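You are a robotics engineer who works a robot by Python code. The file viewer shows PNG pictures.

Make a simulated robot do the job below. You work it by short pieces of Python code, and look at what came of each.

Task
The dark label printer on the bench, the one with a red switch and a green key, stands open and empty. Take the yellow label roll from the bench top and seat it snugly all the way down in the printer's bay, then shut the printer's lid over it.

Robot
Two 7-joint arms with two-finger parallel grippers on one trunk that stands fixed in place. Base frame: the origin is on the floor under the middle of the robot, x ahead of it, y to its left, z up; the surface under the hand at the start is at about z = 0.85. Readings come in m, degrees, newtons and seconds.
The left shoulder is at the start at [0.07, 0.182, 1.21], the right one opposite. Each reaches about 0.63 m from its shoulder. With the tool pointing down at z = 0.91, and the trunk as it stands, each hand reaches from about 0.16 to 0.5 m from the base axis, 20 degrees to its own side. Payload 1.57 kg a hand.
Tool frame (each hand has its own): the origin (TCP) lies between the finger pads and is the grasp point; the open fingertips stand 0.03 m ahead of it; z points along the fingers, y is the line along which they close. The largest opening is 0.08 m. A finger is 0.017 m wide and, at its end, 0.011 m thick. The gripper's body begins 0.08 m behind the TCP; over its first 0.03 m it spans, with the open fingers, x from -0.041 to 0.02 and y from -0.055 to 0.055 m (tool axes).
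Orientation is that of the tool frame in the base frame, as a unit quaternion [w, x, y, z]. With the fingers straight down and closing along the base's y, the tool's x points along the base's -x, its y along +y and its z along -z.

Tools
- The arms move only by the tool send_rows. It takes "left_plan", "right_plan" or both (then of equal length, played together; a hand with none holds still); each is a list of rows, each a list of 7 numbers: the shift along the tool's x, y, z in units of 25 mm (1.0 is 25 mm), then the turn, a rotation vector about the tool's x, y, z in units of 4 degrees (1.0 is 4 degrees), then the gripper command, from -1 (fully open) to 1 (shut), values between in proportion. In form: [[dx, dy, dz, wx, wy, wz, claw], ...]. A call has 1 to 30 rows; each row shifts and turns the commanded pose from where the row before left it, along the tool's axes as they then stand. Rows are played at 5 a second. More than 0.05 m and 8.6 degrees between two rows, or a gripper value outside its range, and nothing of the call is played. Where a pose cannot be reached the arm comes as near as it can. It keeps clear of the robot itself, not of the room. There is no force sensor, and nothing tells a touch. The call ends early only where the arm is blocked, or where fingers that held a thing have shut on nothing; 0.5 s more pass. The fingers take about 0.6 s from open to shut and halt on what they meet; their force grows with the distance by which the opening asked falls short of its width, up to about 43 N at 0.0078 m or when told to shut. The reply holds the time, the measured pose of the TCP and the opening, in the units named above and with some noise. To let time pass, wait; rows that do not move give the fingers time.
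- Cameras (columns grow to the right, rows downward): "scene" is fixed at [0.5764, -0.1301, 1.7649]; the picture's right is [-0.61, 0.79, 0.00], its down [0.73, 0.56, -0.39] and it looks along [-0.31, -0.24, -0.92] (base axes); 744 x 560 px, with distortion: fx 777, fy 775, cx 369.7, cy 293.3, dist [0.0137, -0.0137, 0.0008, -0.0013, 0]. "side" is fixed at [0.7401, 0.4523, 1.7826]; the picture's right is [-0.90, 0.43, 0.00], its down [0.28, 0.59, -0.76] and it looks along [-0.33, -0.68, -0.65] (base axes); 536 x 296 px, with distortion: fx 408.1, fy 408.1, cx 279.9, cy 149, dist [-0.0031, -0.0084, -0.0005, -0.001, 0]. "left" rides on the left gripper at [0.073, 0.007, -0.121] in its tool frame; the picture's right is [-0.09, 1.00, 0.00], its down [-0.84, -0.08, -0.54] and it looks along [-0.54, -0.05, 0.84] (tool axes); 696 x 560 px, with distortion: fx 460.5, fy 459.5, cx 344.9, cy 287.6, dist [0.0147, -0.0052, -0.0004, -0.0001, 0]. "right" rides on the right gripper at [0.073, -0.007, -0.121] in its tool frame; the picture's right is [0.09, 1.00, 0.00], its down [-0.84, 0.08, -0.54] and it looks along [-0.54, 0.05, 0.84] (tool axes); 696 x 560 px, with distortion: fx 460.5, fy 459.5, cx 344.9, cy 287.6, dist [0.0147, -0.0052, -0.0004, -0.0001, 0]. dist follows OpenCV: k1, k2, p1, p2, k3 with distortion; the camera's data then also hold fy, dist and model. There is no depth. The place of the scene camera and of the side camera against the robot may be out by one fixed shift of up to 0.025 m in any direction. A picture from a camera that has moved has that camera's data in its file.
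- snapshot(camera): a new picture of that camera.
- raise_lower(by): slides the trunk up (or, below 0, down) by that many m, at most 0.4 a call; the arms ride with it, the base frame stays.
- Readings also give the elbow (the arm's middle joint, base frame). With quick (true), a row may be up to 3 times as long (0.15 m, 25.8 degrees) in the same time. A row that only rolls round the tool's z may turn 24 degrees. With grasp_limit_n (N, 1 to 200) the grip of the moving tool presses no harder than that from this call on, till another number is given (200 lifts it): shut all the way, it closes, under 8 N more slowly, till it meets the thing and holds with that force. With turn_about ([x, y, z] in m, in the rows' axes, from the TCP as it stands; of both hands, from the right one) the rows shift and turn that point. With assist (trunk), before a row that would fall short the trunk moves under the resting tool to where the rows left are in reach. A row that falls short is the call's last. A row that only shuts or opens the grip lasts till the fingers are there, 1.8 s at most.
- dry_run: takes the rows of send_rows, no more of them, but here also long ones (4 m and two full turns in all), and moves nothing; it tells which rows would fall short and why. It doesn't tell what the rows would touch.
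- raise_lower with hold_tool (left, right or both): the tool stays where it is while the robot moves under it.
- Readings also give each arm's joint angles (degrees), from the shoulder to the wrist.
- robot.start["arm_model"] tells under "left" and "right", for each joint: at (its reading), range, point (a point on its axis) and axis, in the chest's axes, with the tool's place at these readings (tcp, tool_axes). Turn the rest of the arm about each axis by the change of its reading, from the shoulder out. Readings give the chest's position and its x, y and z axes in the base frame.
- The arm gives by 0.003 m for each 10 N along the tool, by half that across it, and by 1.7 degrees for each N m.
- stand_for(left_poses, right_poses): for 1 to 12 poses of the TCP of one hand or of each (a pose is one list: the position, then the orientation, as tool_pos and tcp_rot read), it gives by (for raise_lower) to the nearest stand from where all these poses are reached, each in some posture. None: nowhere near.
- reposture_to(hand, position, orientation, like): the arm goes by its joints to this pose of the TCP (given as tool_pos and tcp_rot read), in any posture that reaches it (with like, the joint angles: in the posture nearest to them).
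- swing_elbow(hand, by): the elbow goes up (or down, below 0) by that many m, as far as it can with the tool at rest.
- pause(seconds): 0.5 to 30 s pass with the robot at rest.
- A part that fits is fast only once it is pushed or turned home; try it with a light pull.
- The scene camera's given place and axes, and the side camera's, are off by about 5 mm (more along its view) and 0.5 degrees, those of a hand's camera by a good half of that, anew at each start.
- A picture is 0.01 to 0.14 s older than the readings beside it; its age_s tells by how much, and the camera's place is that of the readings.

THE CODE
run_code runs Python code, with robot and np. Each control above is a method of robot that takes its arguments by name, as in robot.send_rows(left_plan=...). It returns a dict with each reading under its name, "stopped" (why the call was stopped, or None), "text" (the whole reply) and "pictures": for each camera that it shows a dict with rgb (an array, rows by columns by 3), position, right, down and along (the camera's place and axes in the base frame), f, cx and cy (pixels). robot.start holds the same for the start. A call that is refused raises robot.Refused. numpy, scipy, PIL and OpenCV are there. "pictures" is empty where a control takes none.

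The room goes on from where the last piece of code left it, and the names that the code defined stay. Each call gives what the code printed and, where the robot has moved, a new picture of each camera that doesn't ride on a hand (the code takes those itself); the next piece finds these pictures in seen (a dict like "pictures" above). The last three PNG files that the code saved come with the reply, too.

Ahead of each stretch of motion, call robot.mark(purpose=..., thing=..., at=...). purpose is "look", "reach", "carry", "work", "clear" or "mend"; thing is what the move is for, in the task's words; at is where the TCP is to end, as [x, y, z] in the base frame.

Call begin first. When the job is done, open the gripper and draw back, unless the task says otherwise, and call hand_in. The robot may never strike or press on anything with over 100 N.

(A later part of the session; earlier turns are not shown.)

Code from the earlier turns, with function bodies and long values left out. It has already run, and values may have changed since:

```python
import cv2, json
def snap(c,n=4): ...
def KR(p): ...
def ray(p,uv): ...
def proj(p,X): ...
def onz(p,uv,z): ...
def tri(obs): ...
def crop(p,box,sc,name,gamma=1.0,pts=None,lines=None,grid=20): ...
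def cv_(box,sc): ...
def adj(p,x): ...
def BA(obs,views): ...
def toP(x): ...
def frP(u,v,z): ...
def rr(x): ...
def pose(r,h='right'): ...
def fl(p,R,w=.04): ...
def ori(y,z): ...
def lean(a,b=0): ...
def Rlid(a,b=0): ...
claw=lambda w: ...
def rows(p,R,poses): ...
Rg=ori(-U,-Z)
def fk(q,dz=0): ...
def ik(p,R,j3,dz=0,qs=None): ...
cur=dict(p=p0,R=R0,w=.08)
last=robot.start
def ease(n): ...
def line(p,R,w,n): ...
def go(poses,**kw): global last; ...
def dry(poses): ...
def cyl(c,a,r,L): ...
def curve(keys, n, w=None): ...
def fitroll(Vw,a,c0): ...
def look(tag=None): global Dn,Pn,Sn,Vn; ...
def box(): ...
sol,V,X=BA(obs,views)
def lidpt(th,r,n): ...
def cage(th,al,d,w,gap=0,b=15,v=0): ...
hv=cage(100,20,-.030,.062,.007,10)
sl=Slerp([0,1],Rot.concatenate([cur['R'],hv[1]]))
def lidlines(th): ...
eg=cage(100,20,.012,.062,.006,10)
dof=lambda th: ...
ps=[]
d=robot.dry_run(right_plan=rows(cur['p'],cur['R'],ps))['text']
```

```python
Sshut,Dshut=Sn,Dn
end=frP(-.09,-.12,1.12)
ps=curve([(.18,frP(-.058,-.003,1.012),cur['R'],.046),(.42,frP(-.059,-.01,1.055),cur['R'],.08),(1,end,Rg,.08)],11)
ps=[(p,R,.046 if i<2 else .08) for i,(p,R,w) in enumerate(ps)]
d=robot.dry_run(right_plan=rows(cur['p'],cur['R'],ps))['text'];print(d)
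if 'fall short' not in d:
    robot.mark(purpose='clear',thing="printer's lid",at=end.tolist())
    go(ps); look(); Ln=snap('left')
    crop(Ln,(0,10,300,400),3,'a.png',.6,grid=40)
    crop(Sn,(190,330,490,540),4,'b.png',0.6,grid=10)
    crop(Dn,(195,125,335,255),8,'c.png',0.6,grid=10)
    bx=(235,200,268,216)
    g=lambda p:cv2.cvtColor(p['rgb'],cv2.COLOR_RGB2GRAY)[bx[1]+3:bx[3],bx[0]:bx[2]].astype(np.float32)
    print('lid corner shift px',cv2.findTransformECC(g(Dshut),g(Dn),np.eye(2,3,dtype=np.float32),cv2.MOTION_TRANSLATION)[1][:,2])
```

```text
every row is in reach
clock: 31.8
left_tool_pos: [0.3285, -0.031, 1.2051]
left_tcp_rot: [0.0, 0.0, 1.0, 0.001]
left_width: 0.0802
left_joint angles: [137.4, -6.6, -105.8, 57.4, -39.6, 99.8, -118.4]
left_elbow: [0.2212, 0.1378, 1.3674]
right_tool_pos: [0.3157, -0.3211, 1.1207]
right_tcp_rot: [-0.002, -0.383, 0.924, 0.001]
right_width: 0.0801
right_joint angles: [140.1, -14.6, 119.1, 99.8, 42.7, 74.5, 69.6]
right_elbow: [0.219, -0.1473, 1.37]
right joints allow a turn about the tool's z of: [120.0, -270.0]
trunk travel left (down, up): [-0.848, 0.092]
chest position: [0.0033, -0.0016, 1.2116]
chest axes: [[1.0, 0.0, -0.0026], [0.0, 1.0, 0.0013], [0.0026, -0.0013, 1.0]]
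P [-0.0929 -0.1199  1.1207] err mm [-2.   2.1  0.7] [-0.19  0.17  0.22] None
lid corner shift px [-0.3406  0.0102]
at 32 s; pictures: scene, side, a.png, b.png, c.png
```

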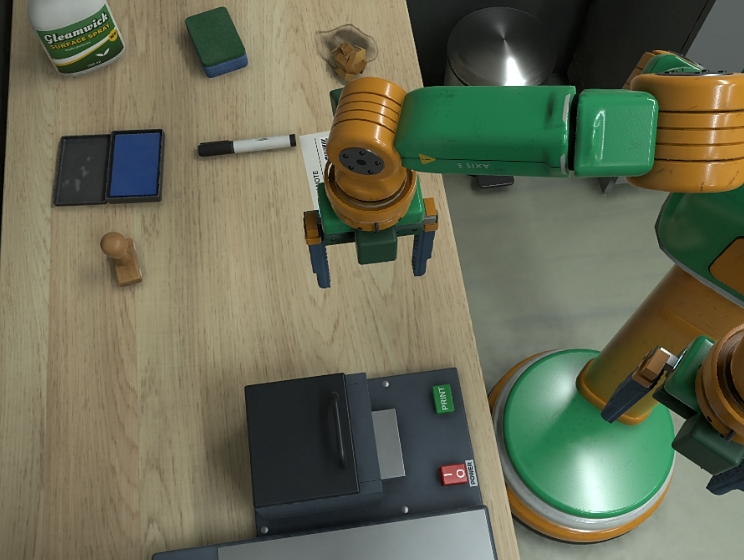

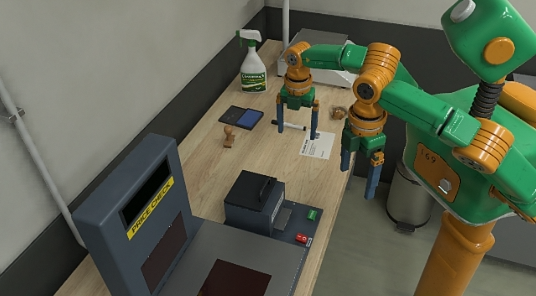

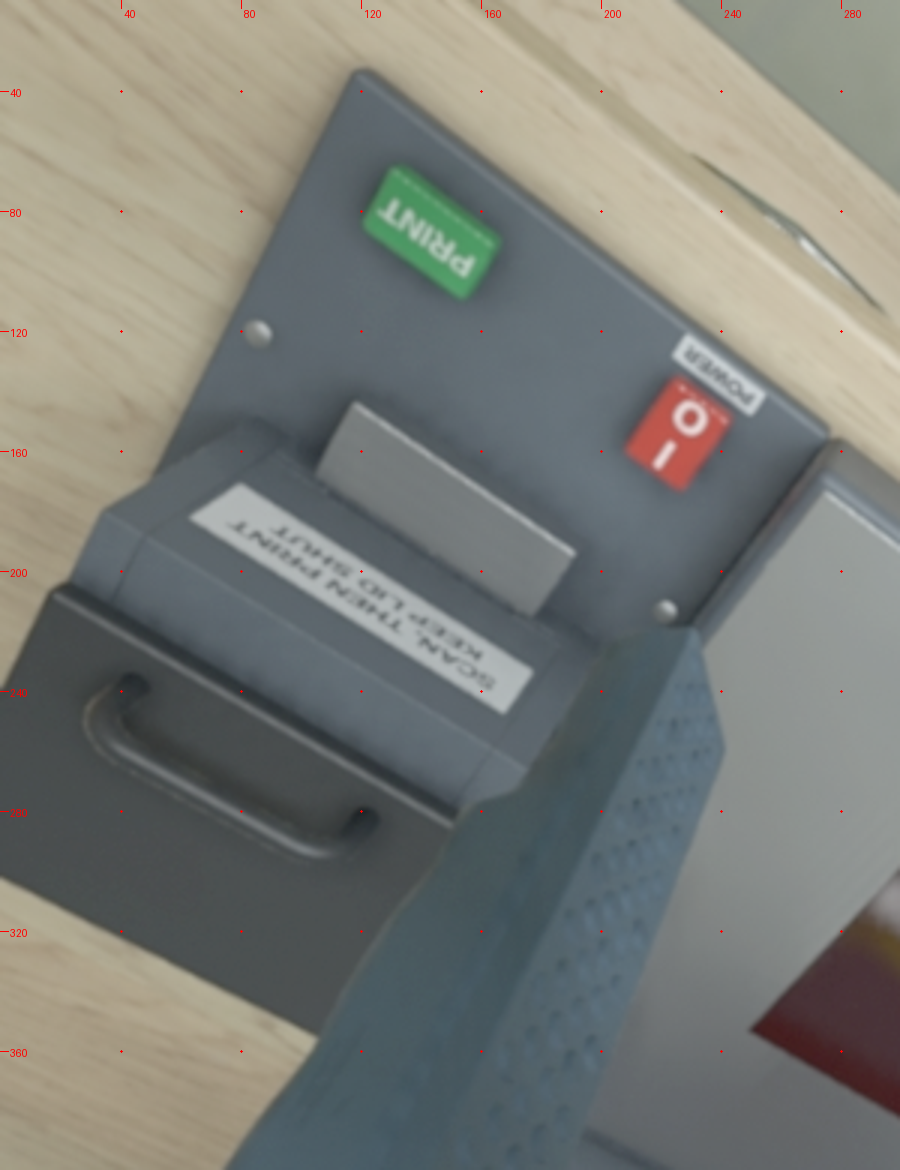

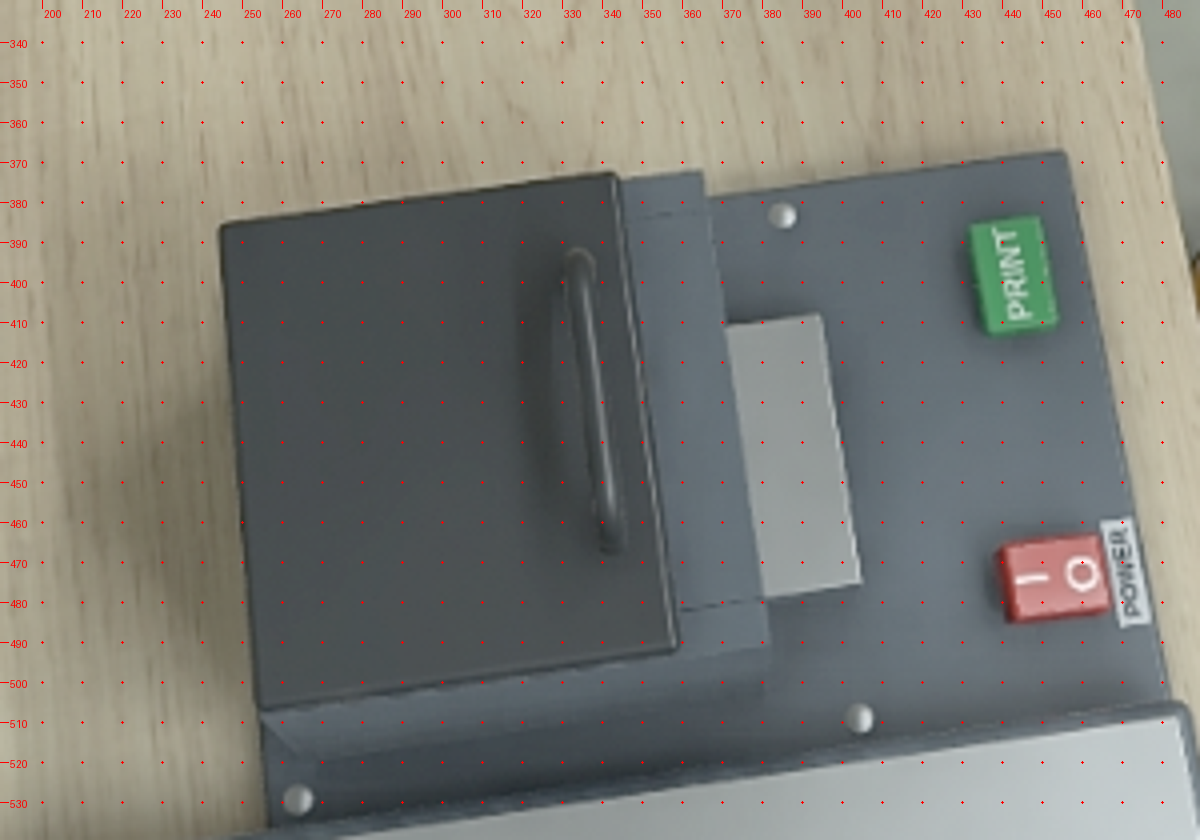

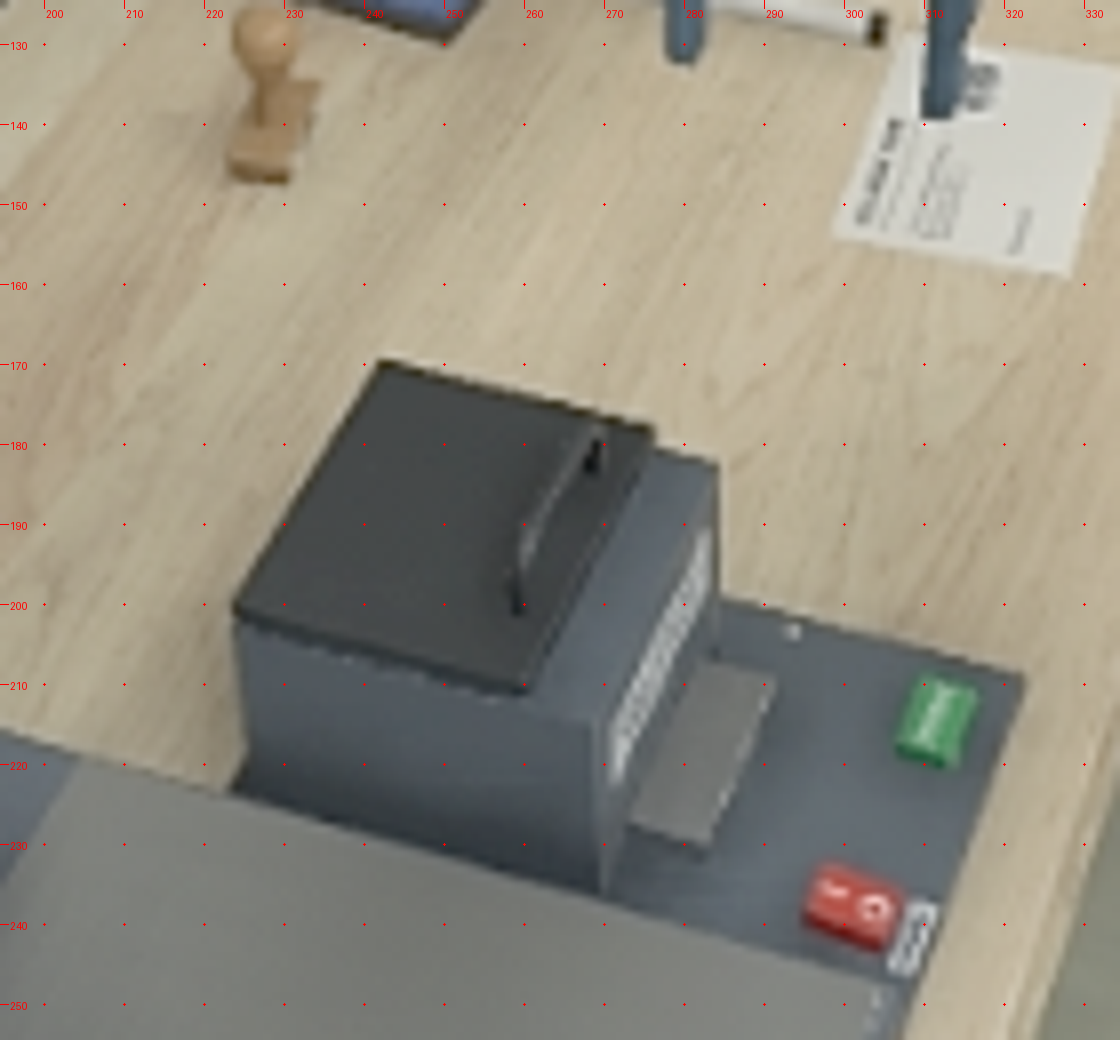

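Request:
hand_in()

```text
Handed in.
```

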